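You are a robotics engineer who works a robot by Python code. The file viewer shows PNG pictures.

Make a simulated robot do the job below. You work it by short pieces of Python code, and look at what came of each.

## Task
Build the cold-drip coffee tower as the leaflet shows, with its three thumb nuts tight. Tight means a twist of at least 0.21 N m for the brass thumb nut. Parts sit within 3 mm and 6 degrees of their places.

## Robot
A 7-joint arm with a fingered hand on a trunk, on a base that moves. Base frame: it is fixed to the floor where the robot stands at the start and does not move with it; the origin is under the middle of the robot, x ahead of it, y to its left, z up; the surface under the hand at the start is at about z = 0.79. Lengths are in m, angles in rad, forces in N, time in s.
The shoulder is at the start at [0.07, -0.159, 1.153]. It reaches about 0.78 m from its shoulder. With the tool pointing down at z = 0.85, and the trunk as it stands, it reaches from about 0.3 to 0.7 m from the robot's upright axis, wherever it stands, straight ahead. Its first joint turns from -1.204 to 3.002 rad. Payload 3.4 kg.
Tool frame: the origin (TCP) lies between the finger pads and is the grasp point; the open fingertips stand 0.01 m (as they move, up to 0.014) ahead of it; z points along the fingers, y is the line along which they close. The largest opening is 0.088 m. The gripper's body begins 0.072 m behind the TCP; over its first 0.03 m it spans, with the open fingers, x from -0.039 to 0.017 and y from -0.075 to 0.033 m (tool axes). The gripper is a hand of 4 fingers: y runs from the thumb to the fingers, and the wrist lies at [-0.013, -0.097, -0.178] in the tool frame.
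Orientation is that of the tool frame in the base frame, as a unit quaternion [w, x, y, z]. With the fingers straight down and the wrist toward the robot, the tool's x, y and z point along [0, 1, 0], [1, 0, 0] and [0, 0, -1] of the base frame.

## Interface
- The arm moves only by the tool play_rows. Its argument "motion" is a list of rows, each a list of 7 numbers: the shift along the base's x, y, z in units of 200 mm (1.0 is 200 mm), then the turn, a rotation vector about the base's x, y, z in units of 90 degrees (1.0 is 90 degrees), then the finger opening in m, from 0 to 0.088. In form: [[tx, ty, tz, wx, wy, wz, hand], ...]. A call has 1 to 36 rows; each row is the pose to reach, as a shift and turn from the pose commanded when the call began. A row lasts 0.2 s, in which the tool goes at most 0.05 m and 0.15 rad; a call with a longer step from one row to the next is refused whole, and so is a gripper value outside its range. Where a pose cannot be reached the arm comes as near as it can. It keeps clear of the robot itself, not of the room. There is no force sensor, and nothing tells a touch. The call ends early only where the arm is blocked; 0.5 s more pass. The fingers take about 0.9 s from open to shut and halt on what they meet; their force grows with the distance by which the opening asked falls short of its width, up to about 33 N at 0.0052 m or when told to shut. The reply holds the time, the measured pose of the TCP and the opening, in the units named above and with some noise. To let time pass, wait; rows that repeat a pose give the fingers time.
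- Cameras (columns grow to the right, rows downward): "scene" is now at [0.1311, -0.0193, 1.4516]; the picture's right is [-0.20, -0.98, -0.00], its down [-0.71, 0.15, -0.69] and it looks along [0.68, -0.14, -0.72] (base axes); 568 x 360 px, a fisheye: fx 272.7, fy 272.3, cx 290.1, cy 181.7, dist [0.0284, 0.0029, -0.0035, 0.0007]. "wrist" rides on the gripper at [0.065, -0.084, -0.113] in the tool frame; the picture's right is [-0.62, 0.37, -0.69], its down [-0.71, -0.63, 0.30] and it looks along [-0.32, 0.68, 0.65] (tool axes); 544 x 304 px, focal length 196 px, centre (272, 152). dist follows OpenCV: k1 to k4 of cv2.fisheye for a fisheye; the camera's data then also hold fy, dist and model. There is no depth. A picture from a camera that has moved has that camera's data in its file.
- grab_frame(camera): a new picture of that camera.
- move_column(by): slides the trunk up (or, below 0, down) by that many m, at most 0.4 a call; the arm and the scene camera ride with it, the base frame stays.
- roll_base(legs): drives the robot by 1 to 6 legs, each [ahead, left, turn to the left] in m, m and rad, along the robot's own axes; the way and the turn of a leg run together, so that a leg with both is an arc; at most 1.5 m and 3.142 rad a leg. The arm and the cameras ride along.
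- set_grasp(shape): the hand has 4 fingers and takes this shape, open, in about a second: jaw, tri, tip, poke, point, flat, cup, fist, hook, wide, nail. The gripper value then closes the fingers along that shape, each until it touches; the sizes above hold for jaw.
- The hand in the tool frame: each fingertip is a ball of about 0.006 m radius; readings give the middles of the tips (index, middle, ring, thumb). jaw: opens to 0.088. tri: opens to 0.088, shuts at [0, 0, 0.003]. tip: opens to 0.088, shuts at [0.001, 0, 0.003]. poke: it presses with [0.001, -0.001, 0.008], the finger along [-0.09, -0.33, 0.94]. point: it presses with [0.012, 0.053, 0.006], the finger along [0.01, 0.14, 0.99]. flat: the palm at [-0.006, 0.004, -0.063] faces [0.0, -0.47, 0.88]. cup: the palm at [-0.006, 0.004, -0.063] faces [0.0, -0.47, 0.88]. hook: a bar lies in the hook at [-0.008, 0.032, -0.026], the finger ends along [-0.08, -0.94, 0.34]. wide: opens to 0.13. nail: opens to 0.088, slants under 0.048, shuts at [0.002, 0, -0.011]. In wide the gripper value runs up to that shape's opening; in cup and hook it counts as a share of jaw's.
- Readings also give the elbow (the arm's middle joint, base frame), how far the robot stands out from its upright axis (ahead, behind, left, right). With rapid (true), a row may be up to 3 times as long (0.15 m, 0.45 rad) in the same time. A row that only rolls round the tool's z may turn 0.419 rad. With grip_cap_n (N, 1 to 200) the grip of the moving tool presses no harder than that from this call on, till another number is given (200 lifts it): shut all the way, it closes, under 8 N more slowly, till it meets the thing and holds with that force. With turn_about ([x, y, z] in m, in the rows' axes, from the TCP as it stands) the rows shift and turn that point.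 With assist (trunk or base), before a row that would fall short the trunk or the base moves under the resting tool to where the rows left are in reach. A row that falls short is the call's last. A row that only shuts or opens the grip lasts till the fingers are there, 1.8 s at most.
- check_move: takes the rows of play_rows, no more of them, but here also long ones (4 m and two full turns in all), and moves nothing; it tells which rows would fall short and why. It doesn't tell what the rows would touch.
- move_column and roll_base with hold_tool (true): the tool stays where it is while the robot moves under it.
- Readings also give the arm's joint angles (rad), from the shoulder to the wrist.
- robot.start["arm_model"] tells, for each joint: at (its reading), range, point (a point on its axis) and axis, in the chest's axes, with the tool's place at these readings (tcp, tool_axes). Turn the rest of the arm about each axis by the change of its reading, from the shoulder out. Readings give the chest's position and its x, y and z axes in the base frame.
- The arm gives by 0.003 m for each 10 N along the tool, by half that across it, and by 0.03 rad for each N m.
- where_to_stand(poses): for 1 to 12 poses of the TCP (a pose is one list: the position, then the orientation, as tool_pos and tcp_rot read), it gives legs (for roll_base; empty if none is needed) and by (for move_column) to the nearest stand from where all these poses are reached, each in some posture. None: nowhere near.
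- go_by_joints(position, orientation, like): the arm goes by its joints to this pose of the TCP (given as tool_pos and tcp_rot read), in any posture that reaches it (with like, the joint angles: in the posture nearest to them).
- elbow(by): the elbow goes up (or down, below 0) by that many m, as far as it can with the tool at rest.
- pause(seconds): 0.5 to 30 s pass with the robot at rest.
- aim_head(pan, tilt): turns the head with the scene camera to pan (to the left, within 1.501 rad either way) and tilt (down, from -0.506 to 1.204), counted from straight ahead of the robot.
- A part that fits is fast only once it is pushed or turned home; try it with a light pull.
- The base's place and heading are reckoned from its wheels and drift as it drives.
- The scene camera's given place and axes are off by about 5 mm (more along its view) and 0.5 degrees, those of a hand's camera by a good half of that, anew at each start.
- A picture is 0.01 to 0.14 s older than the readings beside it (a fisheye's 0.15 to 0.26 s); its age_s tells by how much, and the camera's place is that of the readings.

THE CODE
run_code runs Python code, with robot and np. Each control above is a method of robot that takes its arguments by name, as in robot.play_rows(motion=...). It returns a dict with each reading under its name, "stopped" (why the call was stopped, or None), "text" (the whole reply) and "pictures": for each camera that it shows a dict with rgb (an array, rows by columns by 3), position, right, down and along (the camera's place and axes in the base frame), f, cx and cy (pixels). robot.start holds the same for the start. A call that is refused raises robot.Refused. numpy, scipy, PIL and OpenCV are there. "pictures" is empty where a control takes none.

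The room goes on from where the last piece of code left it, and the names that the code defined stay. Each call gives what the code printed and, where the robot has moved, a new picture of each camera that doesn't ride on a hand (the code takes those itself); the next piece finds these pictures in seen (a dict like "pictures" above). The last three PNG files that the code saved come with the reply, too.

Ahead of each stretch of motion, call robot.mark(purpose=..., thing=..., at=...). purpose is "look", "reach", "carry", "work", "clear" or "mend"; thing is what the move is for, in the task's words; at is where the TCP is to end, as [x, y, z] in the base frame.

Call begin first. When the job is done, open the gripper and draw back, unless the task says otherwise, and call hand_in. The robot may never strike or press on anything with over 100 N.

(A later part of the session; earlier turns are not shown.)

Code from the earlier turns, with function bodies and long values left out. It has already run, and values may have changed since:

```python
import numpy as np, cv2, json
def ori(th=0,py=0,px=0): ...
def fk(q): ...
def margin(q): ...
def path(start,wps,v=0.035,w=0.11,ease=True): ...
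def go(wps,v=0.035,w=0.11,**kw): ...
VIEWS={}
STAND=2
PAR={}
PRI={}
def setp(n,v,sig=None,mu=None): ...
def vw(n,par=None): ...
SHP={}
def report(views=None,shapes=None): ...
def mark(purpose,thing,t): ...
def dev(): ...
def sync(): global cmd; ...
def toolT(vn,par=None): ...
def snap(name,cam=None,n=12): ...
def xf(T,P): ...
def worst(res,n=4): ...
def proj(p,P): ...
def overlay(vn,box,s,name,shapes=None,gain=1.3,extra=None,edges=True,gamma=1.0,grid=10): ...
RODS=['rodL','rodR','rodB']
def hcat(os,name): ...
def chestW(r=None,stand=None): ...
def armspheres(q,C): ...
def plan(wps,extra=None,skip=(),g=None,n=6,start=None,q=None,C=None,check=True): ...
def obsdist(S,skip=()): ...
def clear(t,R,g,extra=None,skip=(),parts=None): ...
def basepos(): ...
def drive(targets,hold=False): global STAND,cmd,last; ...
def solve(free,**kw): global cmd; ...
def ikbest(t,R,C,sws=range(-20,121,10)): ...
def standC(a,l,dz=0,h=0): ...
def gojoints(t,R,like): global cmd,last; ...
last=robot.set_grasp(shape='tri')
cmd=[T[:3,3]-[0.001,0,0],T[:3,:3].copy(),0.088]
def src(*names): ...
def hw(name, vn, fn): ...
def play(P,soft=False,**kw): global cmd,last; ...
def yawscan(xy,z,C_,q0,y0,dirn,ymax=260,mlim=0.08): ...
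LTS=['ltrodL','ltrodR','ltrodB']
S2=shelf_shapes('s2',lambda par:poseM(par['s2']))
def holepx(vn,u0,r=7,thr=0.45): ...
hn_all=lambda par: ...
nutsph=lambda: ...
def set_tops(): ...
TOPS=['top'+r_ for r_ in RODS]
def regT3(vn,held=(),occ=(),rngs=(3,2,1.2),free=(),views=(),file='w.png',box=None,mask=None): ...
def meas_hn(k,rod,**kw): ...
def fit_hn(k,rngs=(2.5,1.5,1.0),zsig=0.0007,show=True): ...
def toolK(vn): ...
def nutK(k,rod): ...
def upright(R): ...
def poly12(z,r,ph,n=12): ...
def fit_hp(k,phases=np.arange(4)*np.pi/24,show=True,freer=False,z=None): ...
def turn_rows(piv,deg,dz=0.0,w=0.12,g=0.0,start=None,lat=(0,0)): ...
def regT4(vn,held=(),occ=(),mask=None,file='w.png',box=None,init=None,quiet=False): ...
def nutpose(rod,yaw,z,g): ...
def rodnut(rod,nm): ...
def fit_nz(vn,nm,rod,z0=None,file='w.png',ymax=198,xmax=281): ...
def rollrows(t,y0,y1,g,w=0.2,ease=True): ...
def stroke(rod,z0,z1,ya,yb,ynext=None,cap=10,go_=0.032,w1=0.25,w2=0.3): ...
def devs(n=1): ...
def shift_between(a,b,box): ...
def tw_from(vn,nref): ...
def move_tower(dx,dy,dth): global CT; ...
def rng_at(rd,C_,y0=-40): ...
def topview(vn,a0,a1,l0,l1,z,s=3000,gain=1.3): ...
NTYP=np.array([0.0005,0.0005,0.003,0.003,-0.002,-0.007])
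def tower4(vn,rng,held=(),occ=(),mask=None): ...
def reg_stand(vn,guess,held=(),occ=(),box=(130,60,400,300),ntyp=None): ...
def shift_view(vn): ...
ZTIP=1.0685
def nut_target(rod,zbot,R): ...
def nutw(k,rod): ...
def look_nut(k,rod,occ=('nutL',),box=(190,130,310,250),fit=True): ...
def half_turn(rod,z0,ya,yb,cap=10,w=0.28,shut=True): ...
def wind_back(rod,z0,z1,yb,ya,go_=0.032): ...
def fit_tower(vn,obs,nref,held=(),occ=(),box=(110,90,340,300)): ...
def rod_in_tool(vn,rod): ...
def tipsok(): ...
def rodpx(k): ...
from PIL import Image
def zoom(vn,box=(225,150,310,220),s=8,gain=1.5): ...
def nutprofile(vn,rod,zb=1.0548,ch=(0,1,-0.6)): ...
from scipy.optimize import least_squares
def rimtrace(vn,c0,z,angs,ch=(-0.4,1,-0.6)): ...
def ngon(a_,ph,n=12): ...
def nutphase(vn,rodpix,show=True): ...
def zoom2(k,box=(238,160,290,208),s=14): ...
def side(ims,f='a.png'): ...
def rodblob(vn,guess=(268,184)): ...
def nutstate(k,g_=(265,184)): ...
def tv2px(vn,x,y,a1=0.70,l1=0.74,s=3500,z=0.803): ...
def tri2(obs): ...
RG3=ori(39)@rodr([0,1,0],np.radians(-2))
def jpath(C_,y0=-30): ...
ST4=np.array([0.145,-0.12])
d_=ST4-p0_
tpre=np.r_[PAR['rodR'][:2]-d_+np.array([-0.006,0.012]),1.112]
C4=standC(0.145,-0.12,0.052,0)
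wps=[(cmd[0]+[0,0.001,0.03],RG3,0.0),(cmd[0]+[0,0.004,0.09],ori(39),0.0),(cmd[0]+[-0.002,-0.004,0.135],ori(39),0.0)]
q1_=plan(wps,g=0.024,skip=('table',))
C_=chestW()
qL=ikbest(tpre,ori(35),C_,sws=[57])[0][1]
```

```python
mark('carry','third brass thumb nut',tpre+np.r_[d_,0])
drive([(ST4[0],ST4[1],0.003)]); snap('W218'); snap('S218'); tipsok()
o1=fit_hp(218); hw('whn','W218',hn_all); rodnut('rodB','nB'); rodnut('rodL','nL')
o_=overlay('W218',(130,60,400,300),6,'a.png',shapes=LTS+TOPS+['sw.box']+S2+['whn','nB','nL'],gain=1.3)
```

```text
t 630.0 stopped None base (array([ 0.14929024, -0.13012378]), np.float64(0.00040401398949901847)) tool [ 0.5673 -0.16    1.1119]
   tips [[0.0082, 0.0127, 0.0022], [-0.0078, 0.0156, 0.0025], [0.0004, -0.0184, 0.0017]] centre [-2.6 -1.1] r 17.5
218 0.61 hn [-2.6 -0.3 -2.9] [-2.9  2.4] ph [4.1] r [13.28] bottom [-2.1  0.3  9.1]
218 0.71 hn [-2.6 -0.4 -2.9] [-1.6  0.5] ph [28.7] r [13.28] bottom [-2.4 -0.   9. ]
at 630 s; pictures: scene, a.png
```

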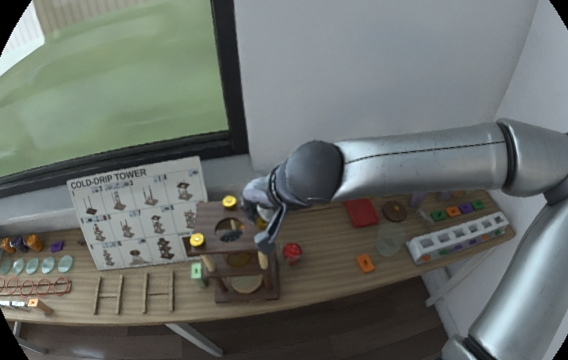

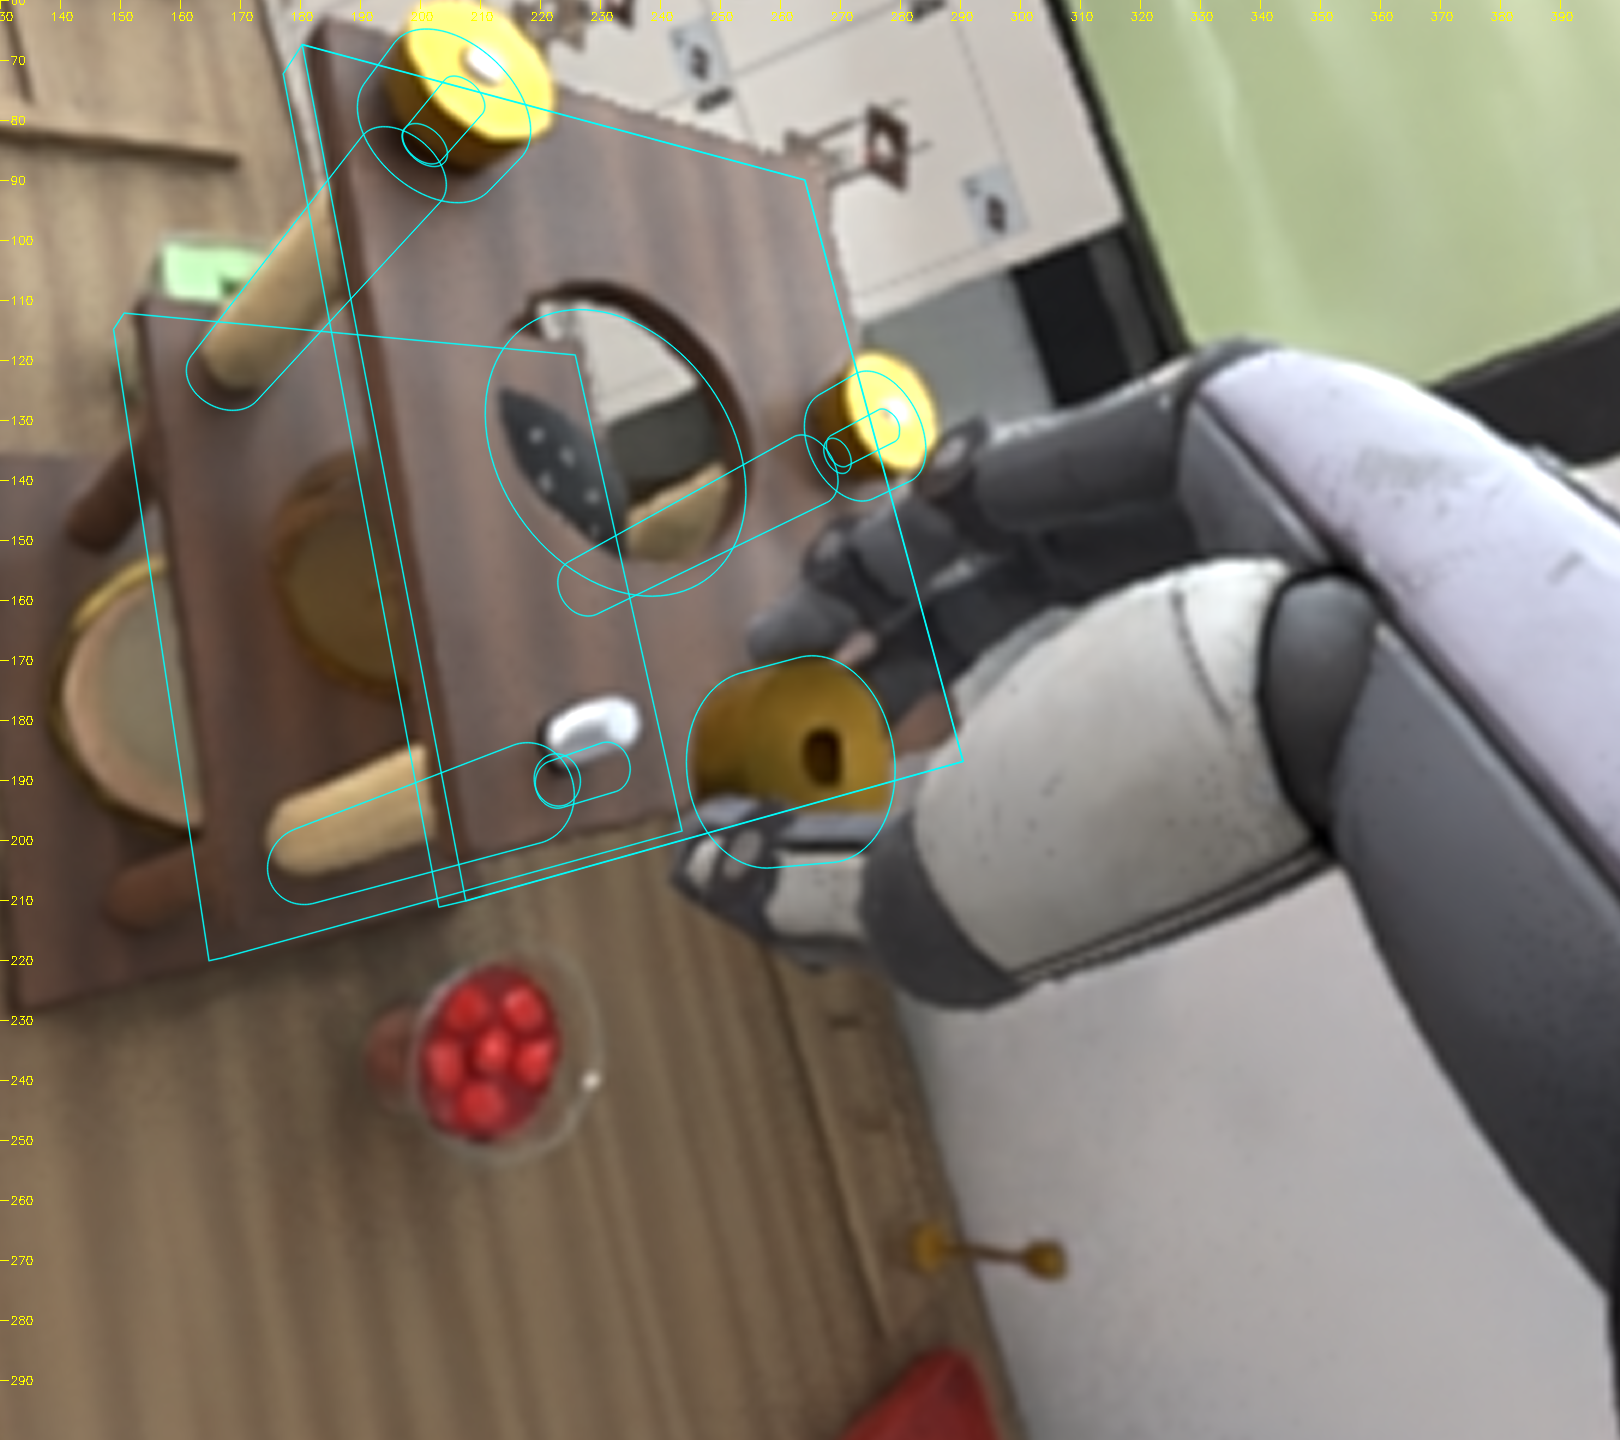

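```python
print(NTYP)
reg_stand('W218',(-0.001,-0.006),held=['whn'],occ=['nB','nL'],box=(130,55,330,250))
sync(); print(cmd[0], toolT('W218')[:3,3])
```

```text
[ 0.0005  0.0005  0.003   0.003  -0.002  -0.007 ]
('W218', 'ltrodL') 12 mean -0.45 mad 0.58; ('W218', 'ltrodR') 21 mean -0.17 mad 0.32; ('W218', 'sw.box') 17 mean 0.08 mad 0.30; ('W218', 's2.top') 81 mean 0.45 mad 0.54; ('W218', 's2.box') 59 mean -0.07 mad 0.46; ('W218', 's2.big') 55 mean 0.19 mad 0.59; 
st11 [-0.0085 -0.0042  0.0103] [-0.1  0.9  3.6  2.4 -7.7 -6.6]
  actual [ 0.5689 -0.1657  1.1119] dev mm [0. 0. 0.] mrad [ 0. -0.  0.]
[ 0.56890589 -0.16567094  1.11194112] [ 0.57077843 -0.16539732  1.1086311 ]
at 630 s; pictures: w.png
```

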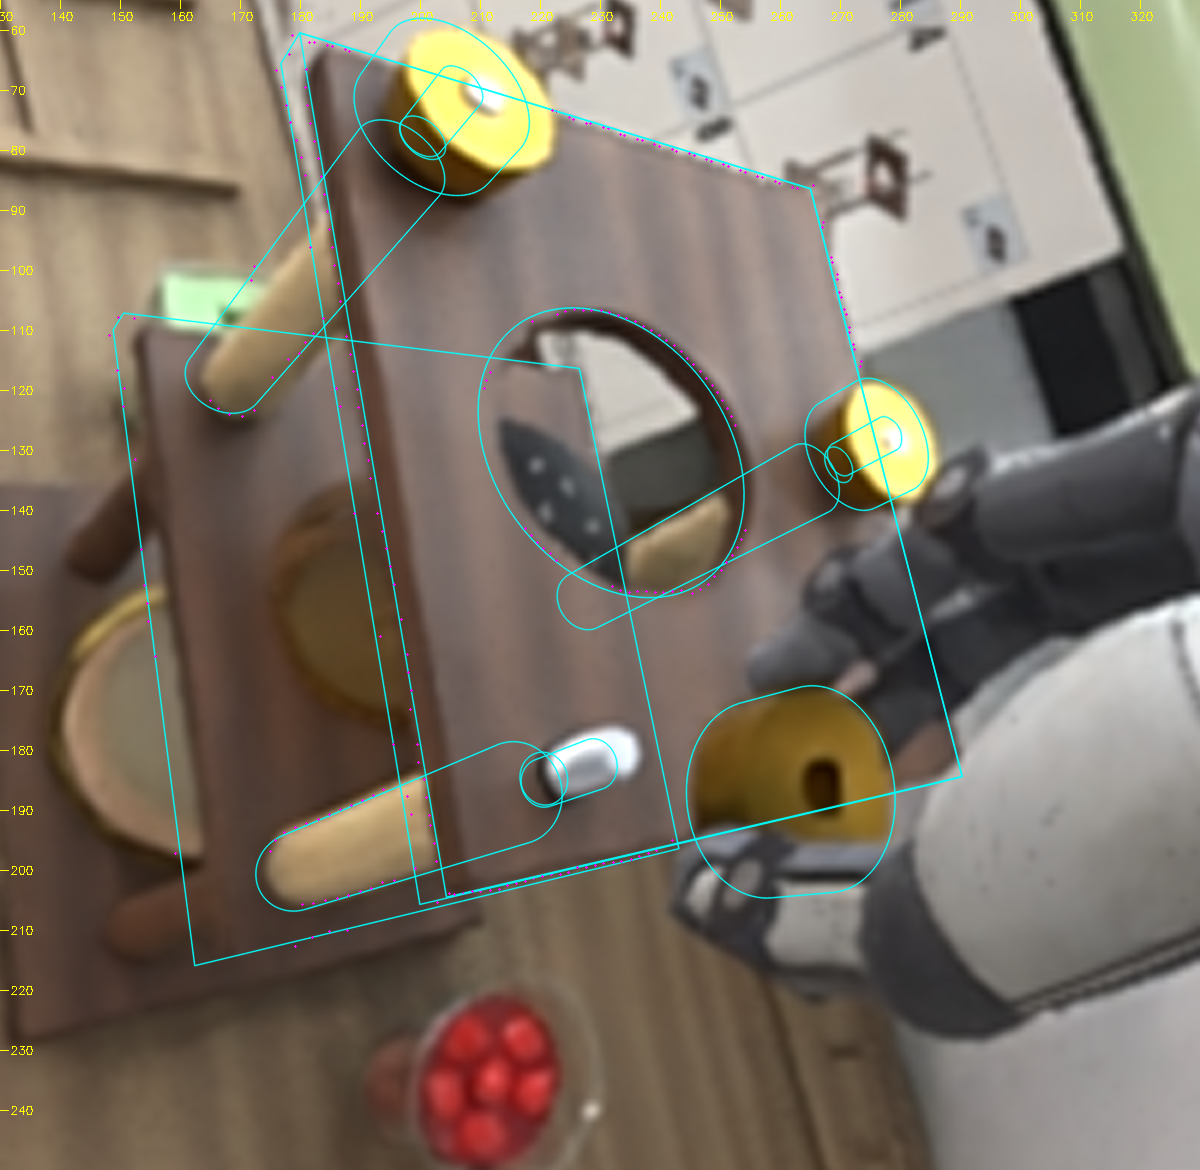

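```python
print(PAR['s2'],SHP['s2.top'][1](PAR).round(4)[:8],len(SHP['s2.top'][1](PAR)), [PAR[k].round(4) for k in RODS], SHP['toprodR'][1](PAR)[:,2].max(), ZTIP)
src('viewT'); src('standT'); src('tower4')
```

```text
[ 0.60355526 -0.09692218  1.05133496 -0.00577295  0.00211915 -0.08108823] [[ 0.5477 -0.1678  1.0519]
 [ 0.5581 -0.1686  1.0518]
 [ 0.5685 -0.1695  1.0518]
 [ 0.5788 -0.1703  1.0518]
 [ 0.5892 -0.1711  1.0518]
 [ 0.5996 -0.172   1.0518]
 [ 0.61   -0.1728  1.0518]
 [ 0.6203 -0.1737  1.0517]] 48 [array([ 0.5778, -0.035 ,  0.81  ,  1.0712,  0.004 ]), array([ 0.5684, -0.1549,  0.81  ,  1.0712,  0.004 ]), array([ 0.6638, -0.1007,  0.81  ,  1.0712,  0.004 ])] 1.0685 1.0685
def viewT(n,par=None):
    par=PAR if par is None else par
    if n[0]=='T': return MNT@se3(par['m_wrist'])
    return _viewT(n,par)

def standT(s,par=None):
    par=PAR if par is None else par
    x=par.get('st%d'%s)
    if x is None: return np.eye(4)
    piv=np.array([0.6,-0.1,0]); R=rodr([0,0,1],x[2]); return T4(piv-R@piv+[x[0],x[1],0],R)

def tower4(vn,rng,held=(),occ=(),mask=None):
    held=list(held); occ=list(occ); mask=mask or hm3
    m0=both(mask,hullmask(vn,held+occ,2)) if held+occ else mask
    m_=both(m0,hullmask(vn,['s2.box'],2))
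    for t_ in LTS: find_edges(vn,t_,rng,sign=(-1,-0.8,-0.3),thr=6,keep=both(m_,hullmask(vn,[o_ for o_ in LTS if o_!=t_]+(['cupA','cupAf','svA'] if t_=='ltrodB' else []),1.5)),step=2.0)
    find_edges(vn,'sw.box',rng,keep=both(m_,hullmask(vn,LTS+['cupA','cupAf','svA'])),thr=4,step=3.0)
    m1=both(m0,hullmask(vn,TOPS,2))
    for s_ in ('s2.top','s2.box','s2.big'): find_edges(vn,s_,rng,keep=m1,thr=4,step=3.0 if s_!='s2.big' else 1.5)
at 630 s; pictures: none, as the robot has not moved
```

```python
def s2corners():
    P_=SHP['s2.top'][1](PAR); c_=P_.mean(0); out={}
    for nm,d in dict(FL=(-1,1),FR=(-1,-1),BL=(1,1),BR=(1,-1)).items(): out[nm]=P_[np.argmax((P_[:,:2]-c_[:2])@np.array(d))]
    return out
def reg_pts(vn,pts,stand=True,nmu=None,nsd=(.001,)*3+(.003,)*3):
    st='st%d'%VIEWS[vn]['stand']; s0=PAR[st].copy(); nmu=np.array(NTYP if nmu is None else nmu)
    def f(x):
        if stand: PAR[st][:]=x[:3]
        PAR['n_'+vn][:]=x[3:]; v_=vw(vn)
        return np.r_[np.concatenate([(proj(v_,X)-u)/0.7 for X,u in pts]),(x[3:]-nmu)/np.array(nsd),(x[:3]-s0)/[.01,.01,.03]]
    r=least_squares(f,np.r_[s0,nmu],x_scale=0.001); f(r.x); print('res px',(r.fun[:2*len(pts)]*0.7).round(1),'st',PAR[st].round(4),'n',(PAR['n_'+vn]*1000).round(1))
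sc_=s2corners(); tip=lambda rd:np.r_[PAR[rd][:2],ZTIP]
reg_pts('W218',[(tip('rodR'),(232.9,179.9)),(tip('rodL'),(210.7,70.0)),(tip('rodB'),(279,127.3)),(sc_['FL'],(184.2,63.7)),(sc_['FR'],(207.5,204)),(sc_['BL'],(264.8,86.2))])
st='st%d'%STAND; PRI[st]=(PAR[st].copy(),np.array([.003,.003,.01])); setp('n_W218',PAR['n_W218'],[.001]*3+[.003]*3,mu=NTYP); hw('whn','W218',hn_all)
for rng in (1.5,1.1,1.1): tower4('W218',rng,['whn'],['nB','nL']); solve([st,'n_W218'],views=['W218'],show=False); hw('whn','W218',hn_all)
report(views=['W218']); print(PAR[st].round(4),(PAR['n_W218']*1000).round(1))
o_=overlay('W218',(130,55,330,250),6,'w.png',shapes=LTS+TOPS+['sw.box']+S2+['whn','nB','nL'],gain=1.3); sync(); print(toolT('W218')[:3,3],basepos())
```

```text
res px [-0.1  1.1 -0.5  0.7  0.3 -0.1 -0.9 -1.3  0.7 -1.2  0.9  1.1] st [-0.0144 -0.0045  0.0079] n [ 0.9  0.3  2.6  3.4 -1.5 -6.8]
('W218', 'ltrodL') 21 mean 0.00 mad 0.16; ('W218', 'ltrodR') 29 mean 0.31 mad 0.31; ('W218', 'sw.box') 43 mean -0.08 mad 0.30; ('W218', 's2.top') 84 mean 0.02 mad 0.16; ('W218', 's2.box') 80 mean 0.15 mad 0.22; ('W218', 's2.big') 91 mean -0.03 mad 0.13; 
[-0.0143 -0.0058  0.0129] [ 0.9  0.6  2.6  6.8 -4.1 -2.4]
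  actual [ 0.5633 -0.1673  1.1119] dev mm [-6.  -0.3  0. ] mrad [-0.   0.  -2.4]
[ 0.56558922 -0.16670969  1.11045843] (array([ 0.14488177, -0.14262855]), np.float64(0.012862648004533241))
at 630 s; pictures: w.png
```

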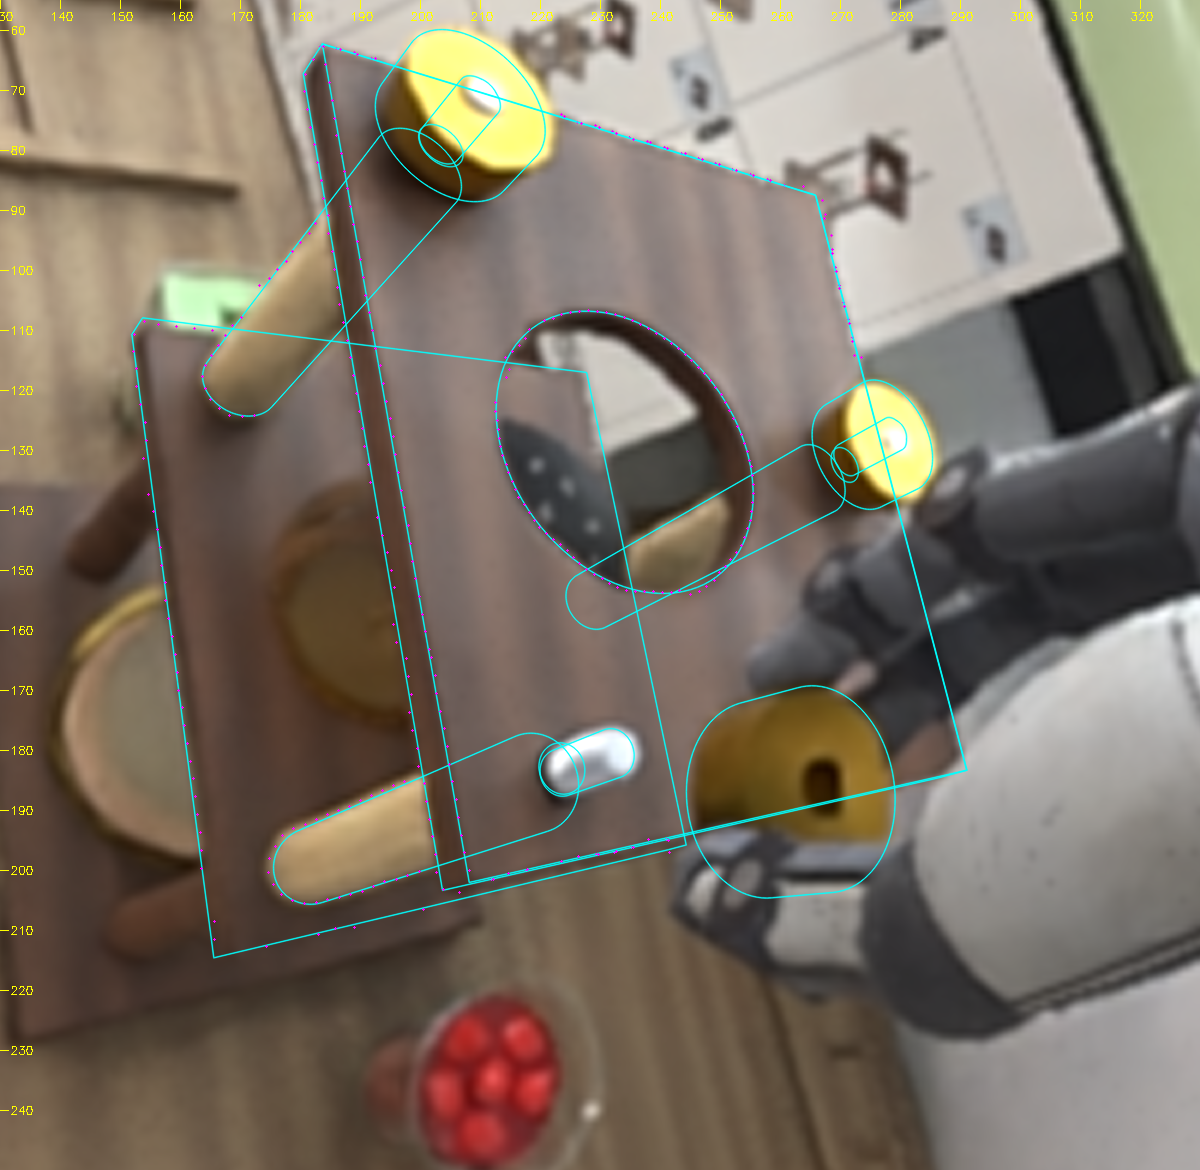

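```python
h218=PAR['hn'].copy(); PAR['hn'][:]=[-0.0011,-0.0012,-0.003,0,0]; o7=fit_hp(217,z=-0.003); h217=PAR['hn'].copy(); PAR['hn'][:]=[-0.002,-0.0005,-0.003,0,0]; o8=fit_hp(218,z=-0.003)
hcat([o7,o8],'a.png')
for k in (216,217,218): print(k,holepx('W%d'%k,(265.5,186)))
```

```text
217 0.35 hn [-1.8 -0.4 -2.9] [-0.9 -0.4] ph [16.] r [13.28] bottom [-1.9 -0.2  9.1]
217 0.37 hn [-1.8 -0.3 -2.9] [-0.9 -0.1] ph [12.4] r [13.28] bottom [-1.9 -0.1  9.1]
218 0.66 hn [-2.6 -0.3 -2.9] [-2.9  2.4] ph [2.3] r [13.28] bottom [-2.1  0.3  9.1]
218 0.7 hn [-2.7 -0.3 -2.9] [-2.9  4.5] ph [9.3] r [13.28] bottom [-1.8  0.3  9.1]
216 (array([265.51824221, 186.57339209]), np.float32(3.7506402))
217 (array([266.13260236, 185.89180043]), np.float32(3.7149963))
218 (array([267.09372347, 186.12446226]), np.float32(3.4405708))
at 630 s; pictures: a.png
```

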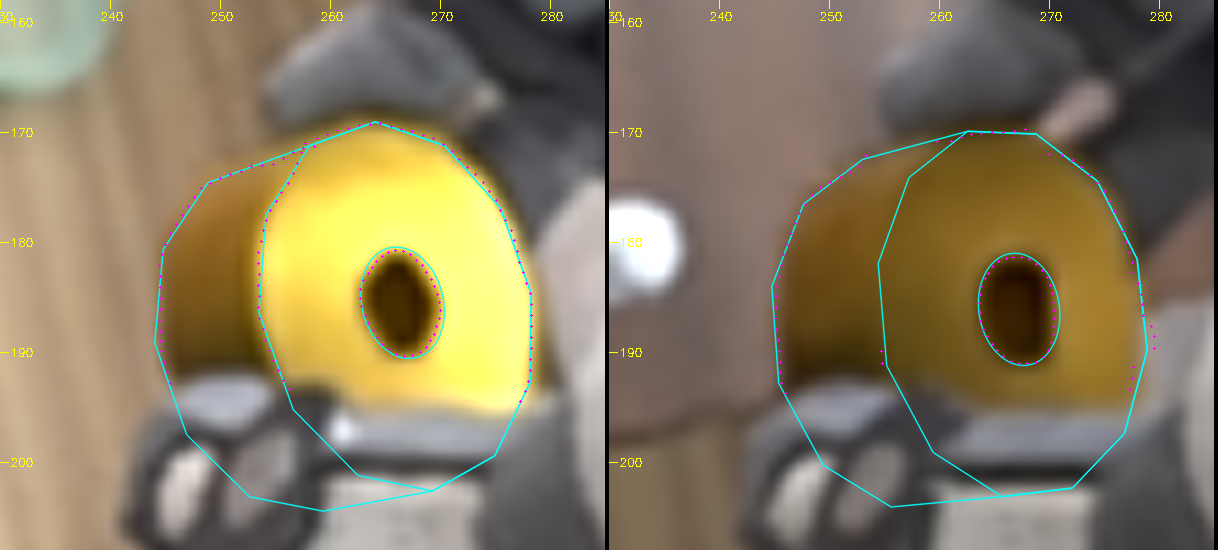

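```python
PAR['hn'][:]=[-0.0025,-0.0002,-0.003,np.radians(-1.0),np.radians(0.5)]
RN=upright(ori(35)); off_=toolT('W218')[:3,3]-cmd[0]; print(off_)
t_=nut_target('rodR',ZTIP+0.007,RN)-off_; mark('carry','third brass thumb nut',t_-[0,0,0.015])
wps=[(t_+[0,0,0.009],RN,0.0),(t_,RN,0.0)]; plan(wps,g=0.024); P_=path(cmd,wps,0.012,0.1); play(P_+[P_[-1]]*2); dev()
e_=look_nut(219,'rodR',occ=('nB','nL'),box=(170,90,310,250)); print(PAR['hn'])
```

```text
[ 0.00232206  0.00062964 -0.00148269]
[('fing/rodR', 12.2), ('thumb/rodR', 15.2), ('fing/shelfB', 26.8), ('thumb/shelfB', 27.5), ('fing/ltrodR', 36.3), ('thumb/ltrodR', 38.6)] | margin [0.44 1.08 1.71 0.26 1.23 1.29 0.7 ] | q [ 2.49  0.68  0.84  2.26  1.53  0.68 -2.19] sw 53 | every row is in reach
t 631.9 pos [ 0.5639 -0.1517  1.0881] err mm [-0.9  1.8 -0.1] mrad [ 3. -2.  6.] open 0.0206 stopped None
  actual [ 0.5648 -0.1516  1.0873] dev mm [ 0.   1.8 -0.8] mrad [ 2.5 -1.2  5. ]
219 0.53 hn [-2.7 -0.1 -2.9] [-2.7  2.3] ph [1.1] r [13.28] bottom [-2.2  0.4  9.1]
219 0.54 hn [-2.6 -0.1 -2.9] [-3.2  2.4] ph [5.7] r [13.28] bottom [-2.1  0.5  9.1]
inl [np.int64(330), np.int64(323)] n [ 0.6  0.2  2.8  3.6 -3.  -0.8] tool-cmd [ 2.2  2.4 -2.5]
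nut foot - rod tip [0.17 2.34 5.86] up axis deg [-0.3 -2.7]
[-0.00268218 -0.00012997 -0.00288842 -0.046693    0.04052032]
at 632 s; pictures: scene
```

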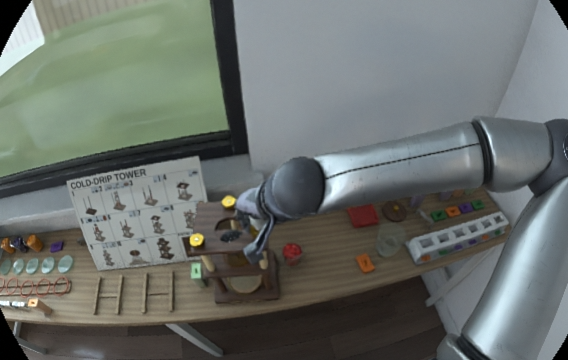

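View /workdir/runs/start0/w.png

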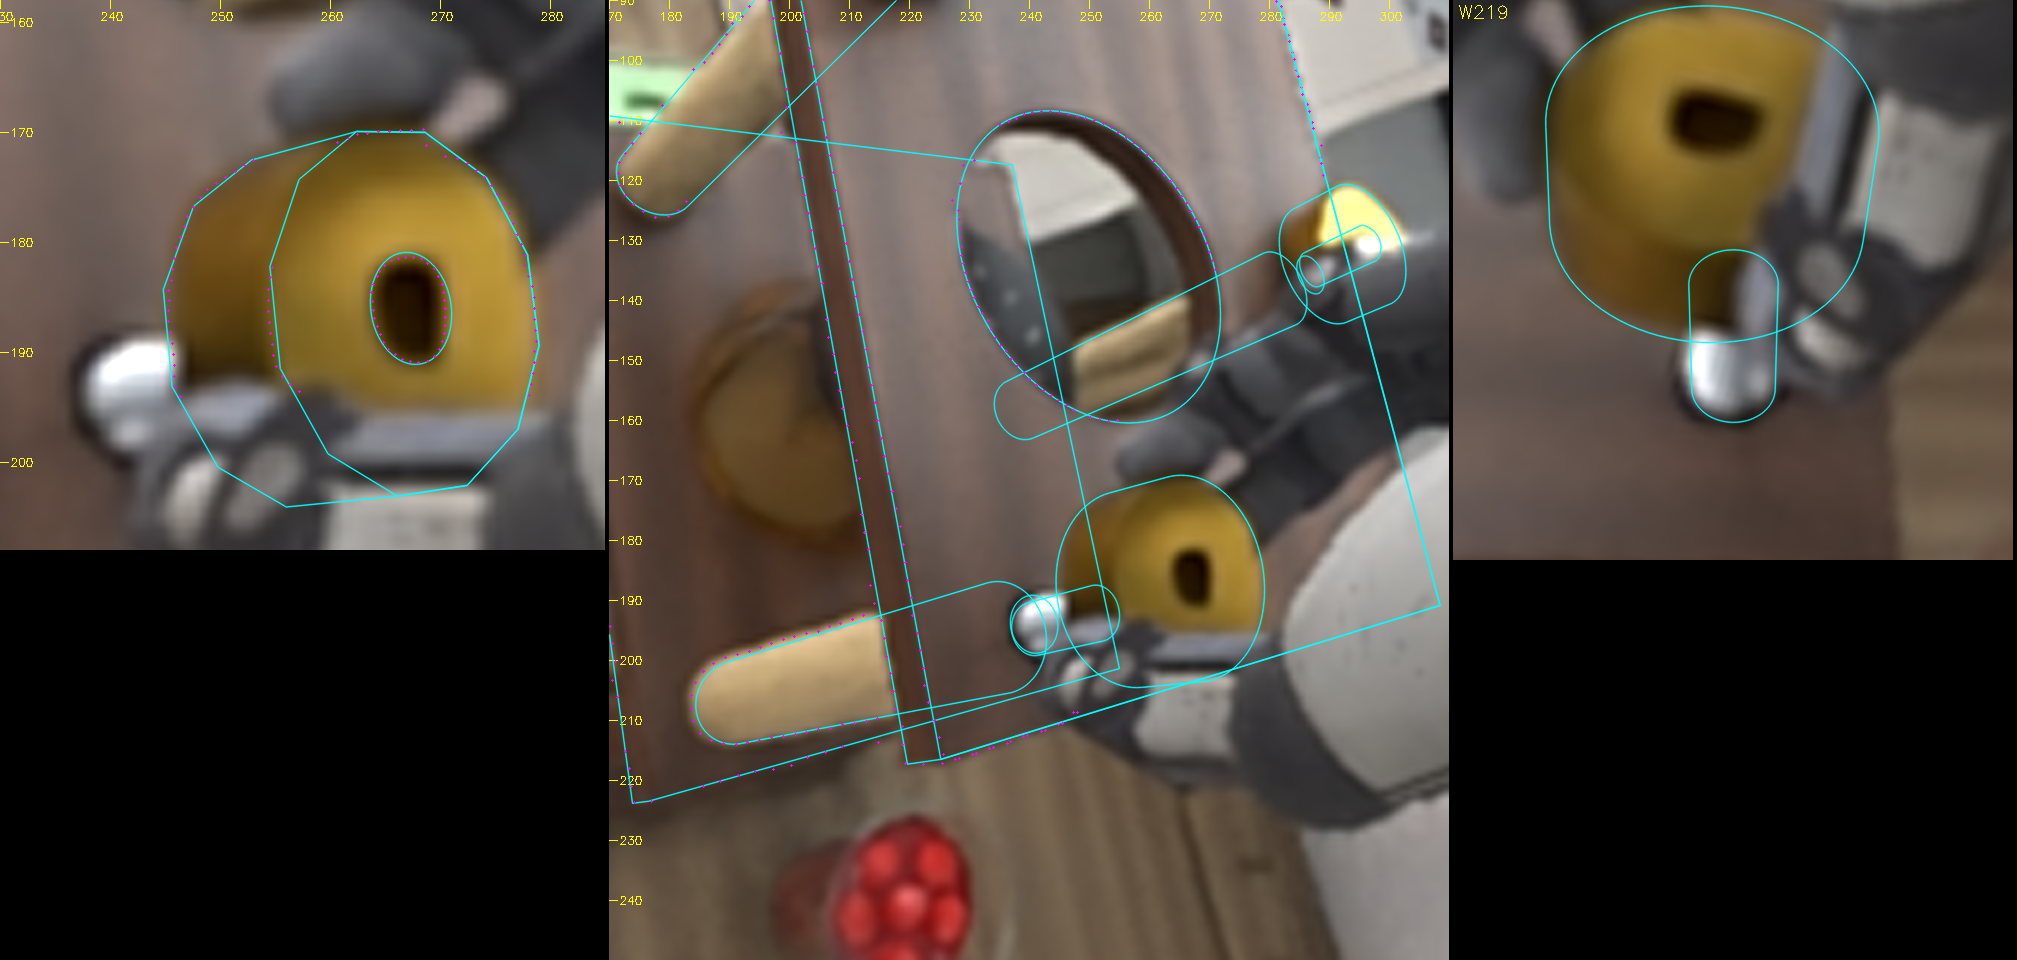

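```python
PAR['hn'][3:]=np.radians([-2.0,1.5]); PAR['hn'][:2]=[-0.0026,-0.0001]; hn_fix=PAR['hn'].copy()
Tt=toolT('W219'); off_=Tt[:3,3]-cmd[0]; dR=Tt[:3,:3]@cmd[1].T
RN=dR.T@upright(dR@ori(35)); t_=nut_target('rodR',ZTIP+0.002,dR@RN)-off_; print((t_-cmd[0])*1000)
play([(t_+[0,0,0.0015],RN,0.0),(t_,RN,0.0),(t_,RN,0.0),(t_,RN,0.0)]); dev()
e_=look_nut(220,'rodR',occ=('nB','nL'),box=(200,130,300,230)); print(PAR['hn'])
Image.open('w.png').save('a.png')
```

```text
[-0.09140502 -1.83297124 -3.89699895]
t 632.9 pos [ 0.5637 -0.1519  1.0847] err mm [-1.   3.4  0.4] mrad [2. 1. 3.] open 0.0206 stopped None
  actual [ 0.5643 -0.1528  1.0843] dev mm [-0.5  2.5  0.1] mrad [3.4 1.3 3.3]
220 0.48 hn [-2.7 -0.1 -2.8] [-3.2  2.5] ph [10.4] r [13.28] bottom [-2.2  0.6  9.2]
220 0.51 hn [-2.7 -0.1 -2.8] [-3.5  2.7] ph [16.6] r [13.28] bottom [-2.1  0.6  9.2]
inl [np.int64(340), np.int64(331)] n [ 0.7  0.3  2.5  4.5 -2.7 -2.7] tool-cmd [ 1.7  3.  -1.3]
nut foot - rod tip [-0.43  0.92  3.08] up axis deg [-0.3 -1.6]
[-2.69454938e-03 -8.09709966e-05 -2.79481410e-03 -5.63243534e-02
  4.41735901e-02]
at 633 s; pictures: scene, w.png, a.png
```

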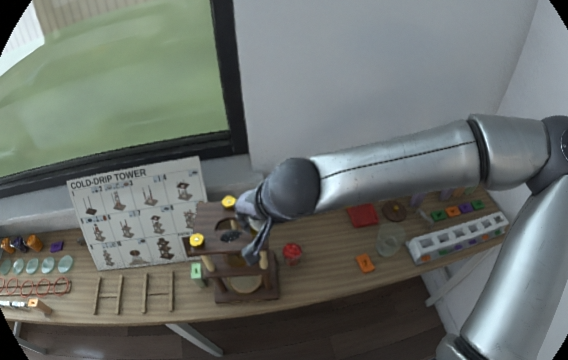

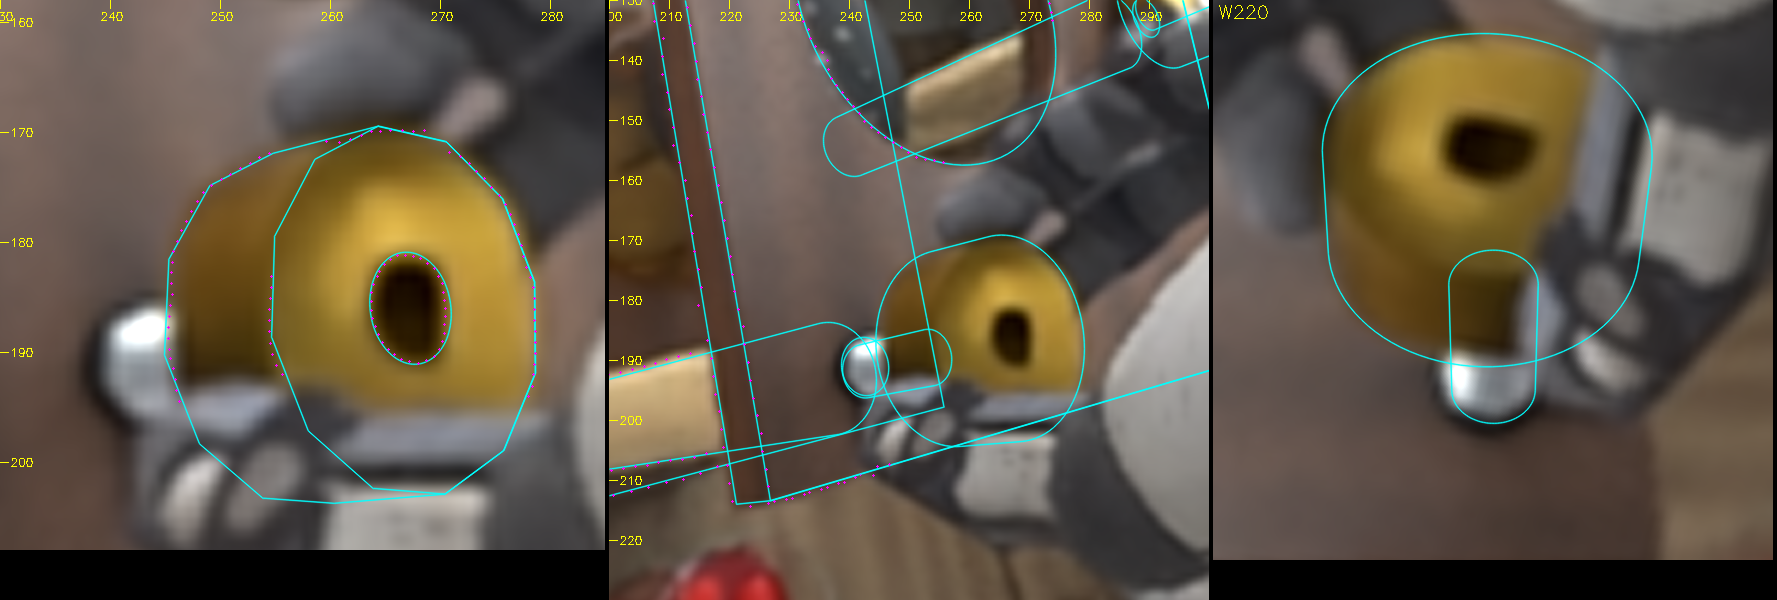

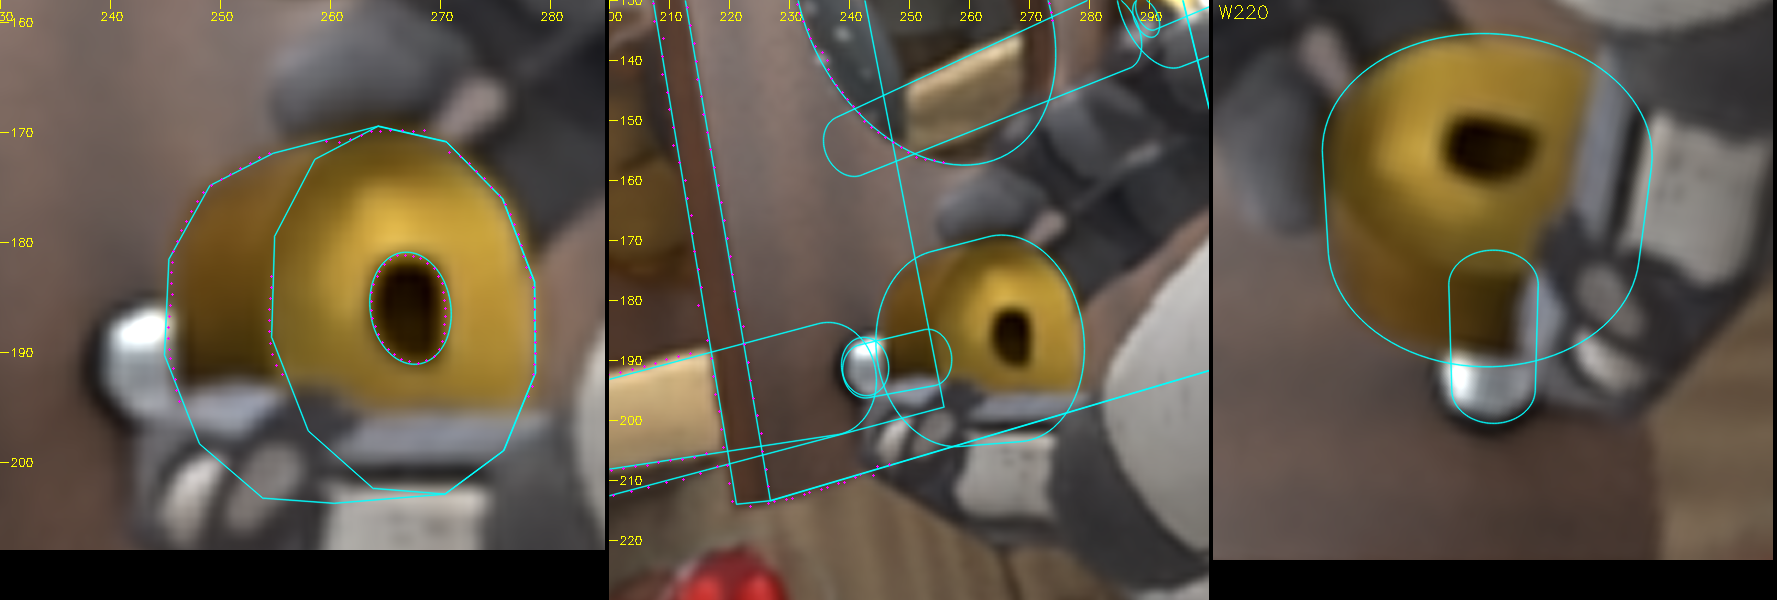

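```python
t_=cmd[0]+np.array([0.0004,-0.0007,-0.0046])
play([(cmd[0]+np.array([0.0004,-0.0007,-0.002]),RN,0.0),(t_,RN,0.0),(t_,RN,0.0)]); dev(); tipsok()
e_=look_nut(221,'rodR',occ=('nB','nL'),box=(200,130,300,230)); print(PAR['hn'])
```

```text
t 633.7 pos [ 0.5639 -0.1528  1.0799] err mm [-1.2  3.2  0.2] mrad [2. 1. 3.] open 0.0206 stopped None
  actual [ 0.565  -0.1538  1.0791] dev mm [-0.1  2.2 -0.5] mrad [3.  2.3 4.3]
   tips [[0.0075, 0.0132, 0.0034], [-0.0078, 0.0156, 0.0025], [0.0005, -0.0168, 0.002]] centre [-2.5 -0.3] r 16.8
221 0.39 hn [-2.5  0.1 -2.7] [-1.7  1.6] ph [16.1] r [13.28] bottom [-2.2  0.5  9.3]
221 0.41 hn [-2.5  0.1 -2.7] [-2.1  1.7] ph [20.1] r [13.28] bottom [-2.1  0.5  9.3]
inl [np.int64(347), np.int64(343)] n [ 0.2  0.4  2.6  5.2 -1.  -2.6] tool-cmd [ 2.   2.8 -2.2]
nut foot - rod tip [ 0.23 -0.09 -2.41] up axis deg [0.3 0.1]
[-0.00249556  0.00010417 -0.00272803 -0.03050516  0.02831546]
at 634 s; pictures: scene, w.png
```

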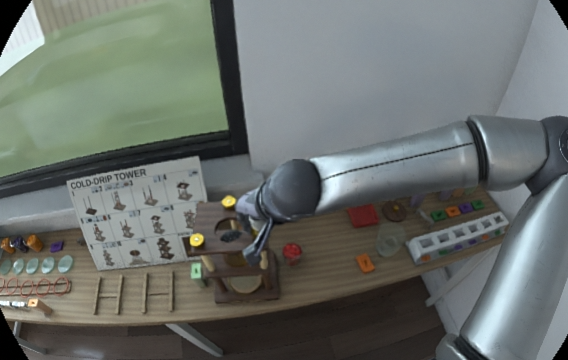

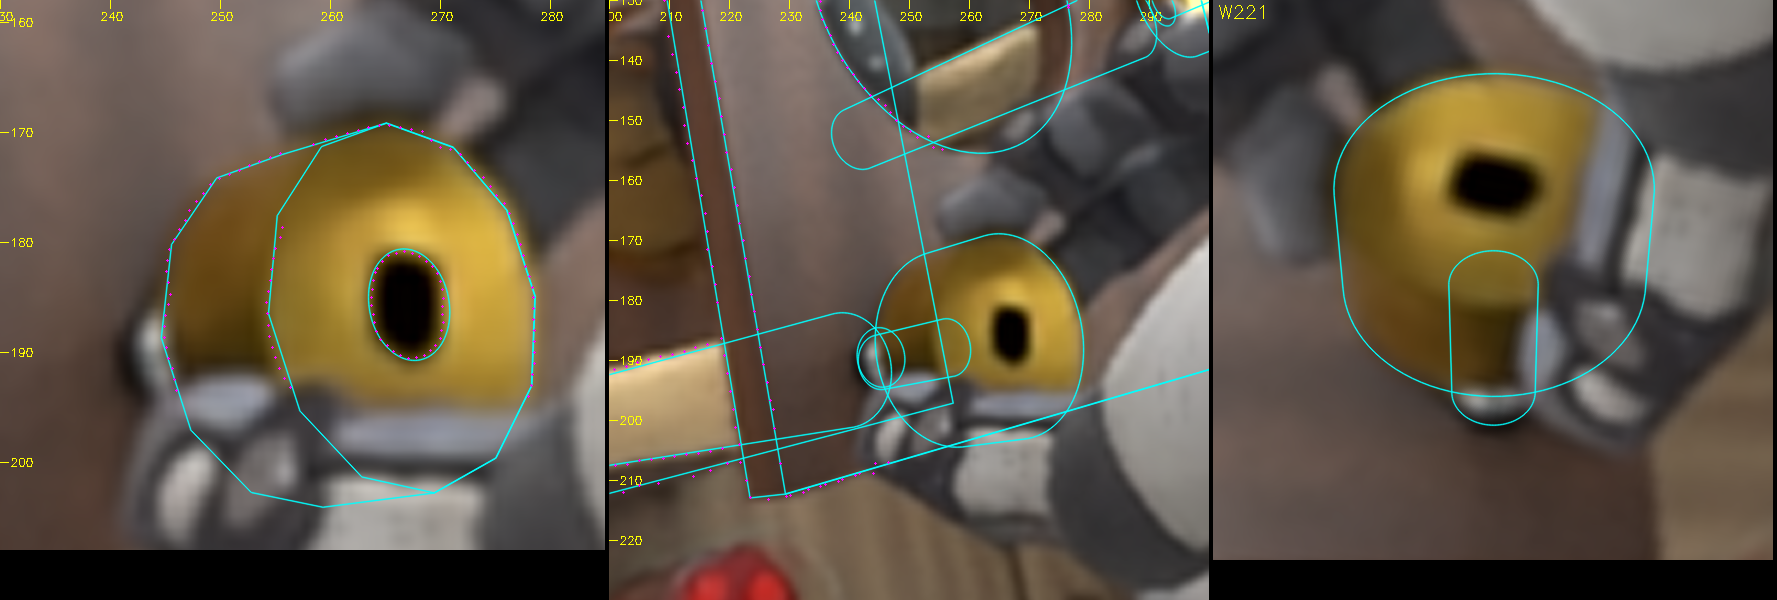

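```python
mark('work','third brass thumb nut',np.r_[0.5665,-0.156,1.072])
piv_=np.array([0.5666,-0.1577,cmd[0][2]])
P_=turn_rows(piv_,-70,-0.0045,w=0.14,lat=(0,0.0006)); play(P_+[P_[-1]]); dev(); tipsok()
e_=look_nut(222,'rodR',occ=('nB','nL'),box=(200,130,300,230)); print(PAR['hn'],last['joint angles'])
```

```text
t 636.0 pos [ 0.5677 -0.1543  1.0733] err mm [ 0.   0.8 -1.9] mrad [-5.  6.  1.] open 0.0205 stopped None
  actual [ 0.5669 -0.1527  1.0736] dev mm [-0.8  2.5 -1.6] mrad [-2.2  4.2  1.9]
   tips [[0.0075, 0.0132, 0.0034], [-0.0078, 0.0156, 0.0025], [0.0005, -0.0168, 0.002]] centre [-2.5 -0.3] r 16.8
222 0.38 hn [-3.2  0.5 -2.8] [0.2 3.7] ph [19.8] r [13.28] bottom [-2.5  0.5  9.2]
222 0.4 hn [-3.2  0.4 -2.8] [0.1 3.9] ph [25.8] r [13.28] bottom [-2.4  0.4  9.2]
inl [np.int64(482), np.int64(385)] n [-1.9 -3.8  0.7 -2.8  2.5 -7.1] tool-cmd [ 2.6  3.8 -2.1]
nut foot - rod tip [ 0.23  1.29 -6.72] up axis deg [ 1.4 -2.5]
[-0.00322197  0.00051395 -0.00277487  0.00298601  0.06374123] [2.499, 0.197, 0.883, 2.073, 1.752, 1.227, -0.972]
at 636 s; pictures: scene, w.png
```

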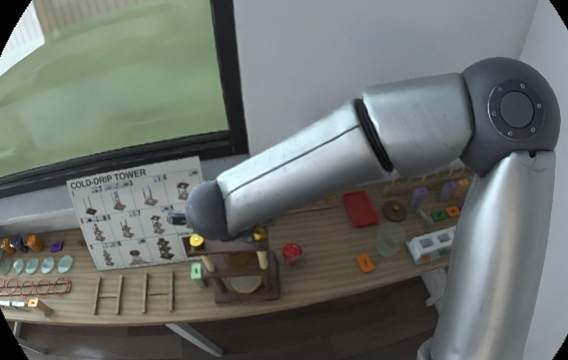

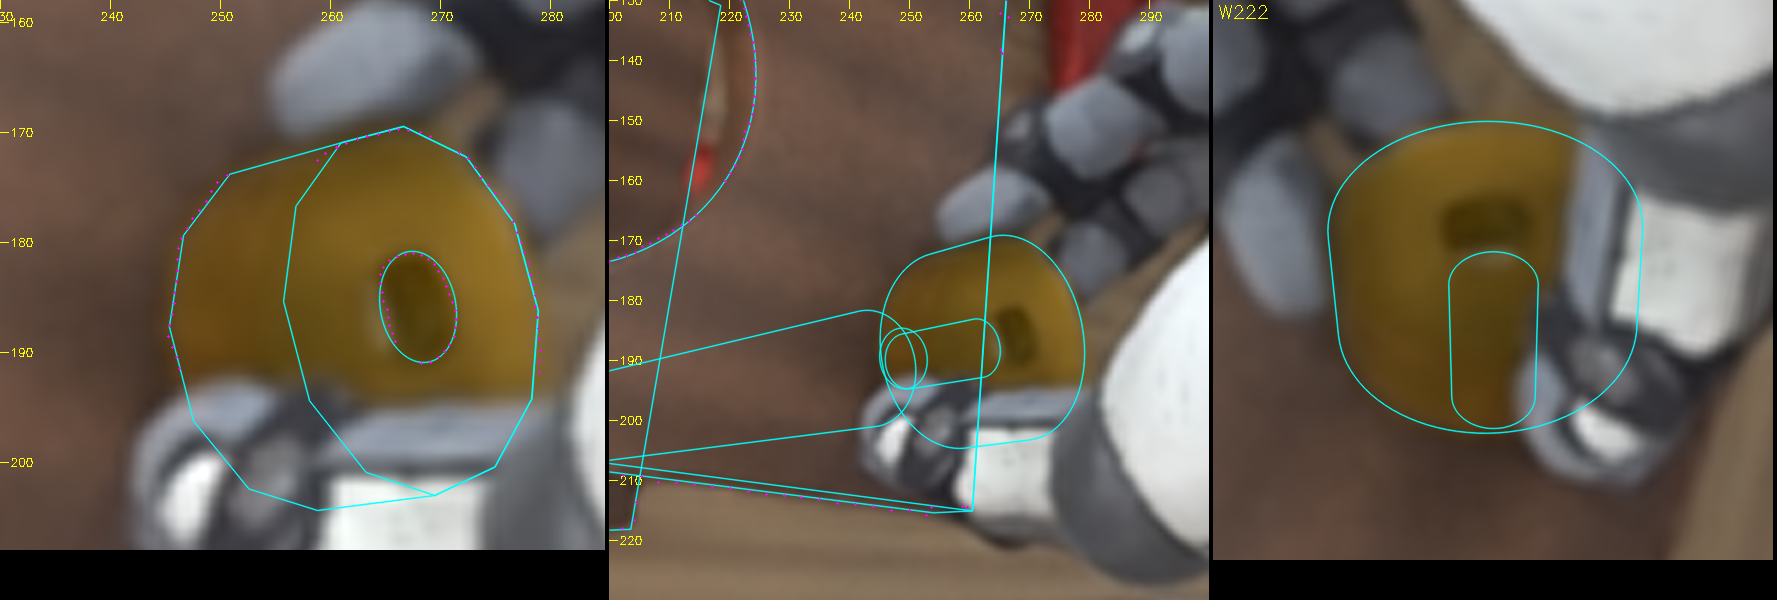

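```python
piv_=np.array([0.5666,-0.1571,cmd[0][2]])
P_=turn_rows(piv_,-100,-0.0040,w=0.14,lat=(0,0.0)); plan([P_[len(P_)//2],P_[-1]],skip=('rodR','shelfB','ltrodR'),g=0.024)
play(P_+[P_[-1]]); dev(); tipsok()
e_=look_nut(223,'rodR',occ=('nB','nL'),box=(200,130,300,230)); print(PAR['hn'],last['joint angles'])
```

```text
[('thumb/cupA', 65.2), ('thumb/nutB', 72.8), ('fing/cupA', 73.4), ('fing/nutB', 75.9), ('thumb/rodB', 82.3), ('thumb/ltrodB', 82.9)] | margin [0.46 0.39 1.69 0.44 0.24 0.34 2.04] | q [ 2.3  -0.01  0.7   1.46  2.62  1.66  0.03] sw 29 | every row is in reach
t 639.1 pos [ 0.5668 -0.1567  1.0721] err mm [-1.5  1.9  0.9] mrad [-7.  2.  3.] open 0.0199 stopped None
  actual [ 0.5666 -0.1553  1.0708] dev mm [-1.7  3.3 -0.4] mrad [-7.3  1.2  2.8]
   tips [[0.0065, 0.0144, 0.0032], [-0.0067, 0.0149, 0.003], [0.0002, -0.0178, 0.0018]] centre [-0.7 -0.9] r 16.9
223 0.49 hn [-2.1  0.5 -2.8] [ 2.5 -1. ] ph [2.1] r [13.28] bottom [-2.3  0.   9.2]
223 0.53 hn [-2.1  0.6 -2.8] [ 1.8 -0.1] ph [9.6] r [13.28] bottom [-2.1  0.2  9.2]
inl [np.int64(331), np.int64(182)] n [-5.2  0.   1.  -1.3  5.4 -1.7] tool-cmd [ 0.5  2.6 -4.2]
nut foot - rod tip [ -1.19   1.23 -12.82] up axis deg [-0.9 -4.9]
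[-0.00210564  0.00053205 -0.00277117  0.04381741 -0.01823585] [2.3, -0.019, 0.716, 1.454, 2.621, 1.672, 0.047]
at 639 s; pictures: scene, w.png
```

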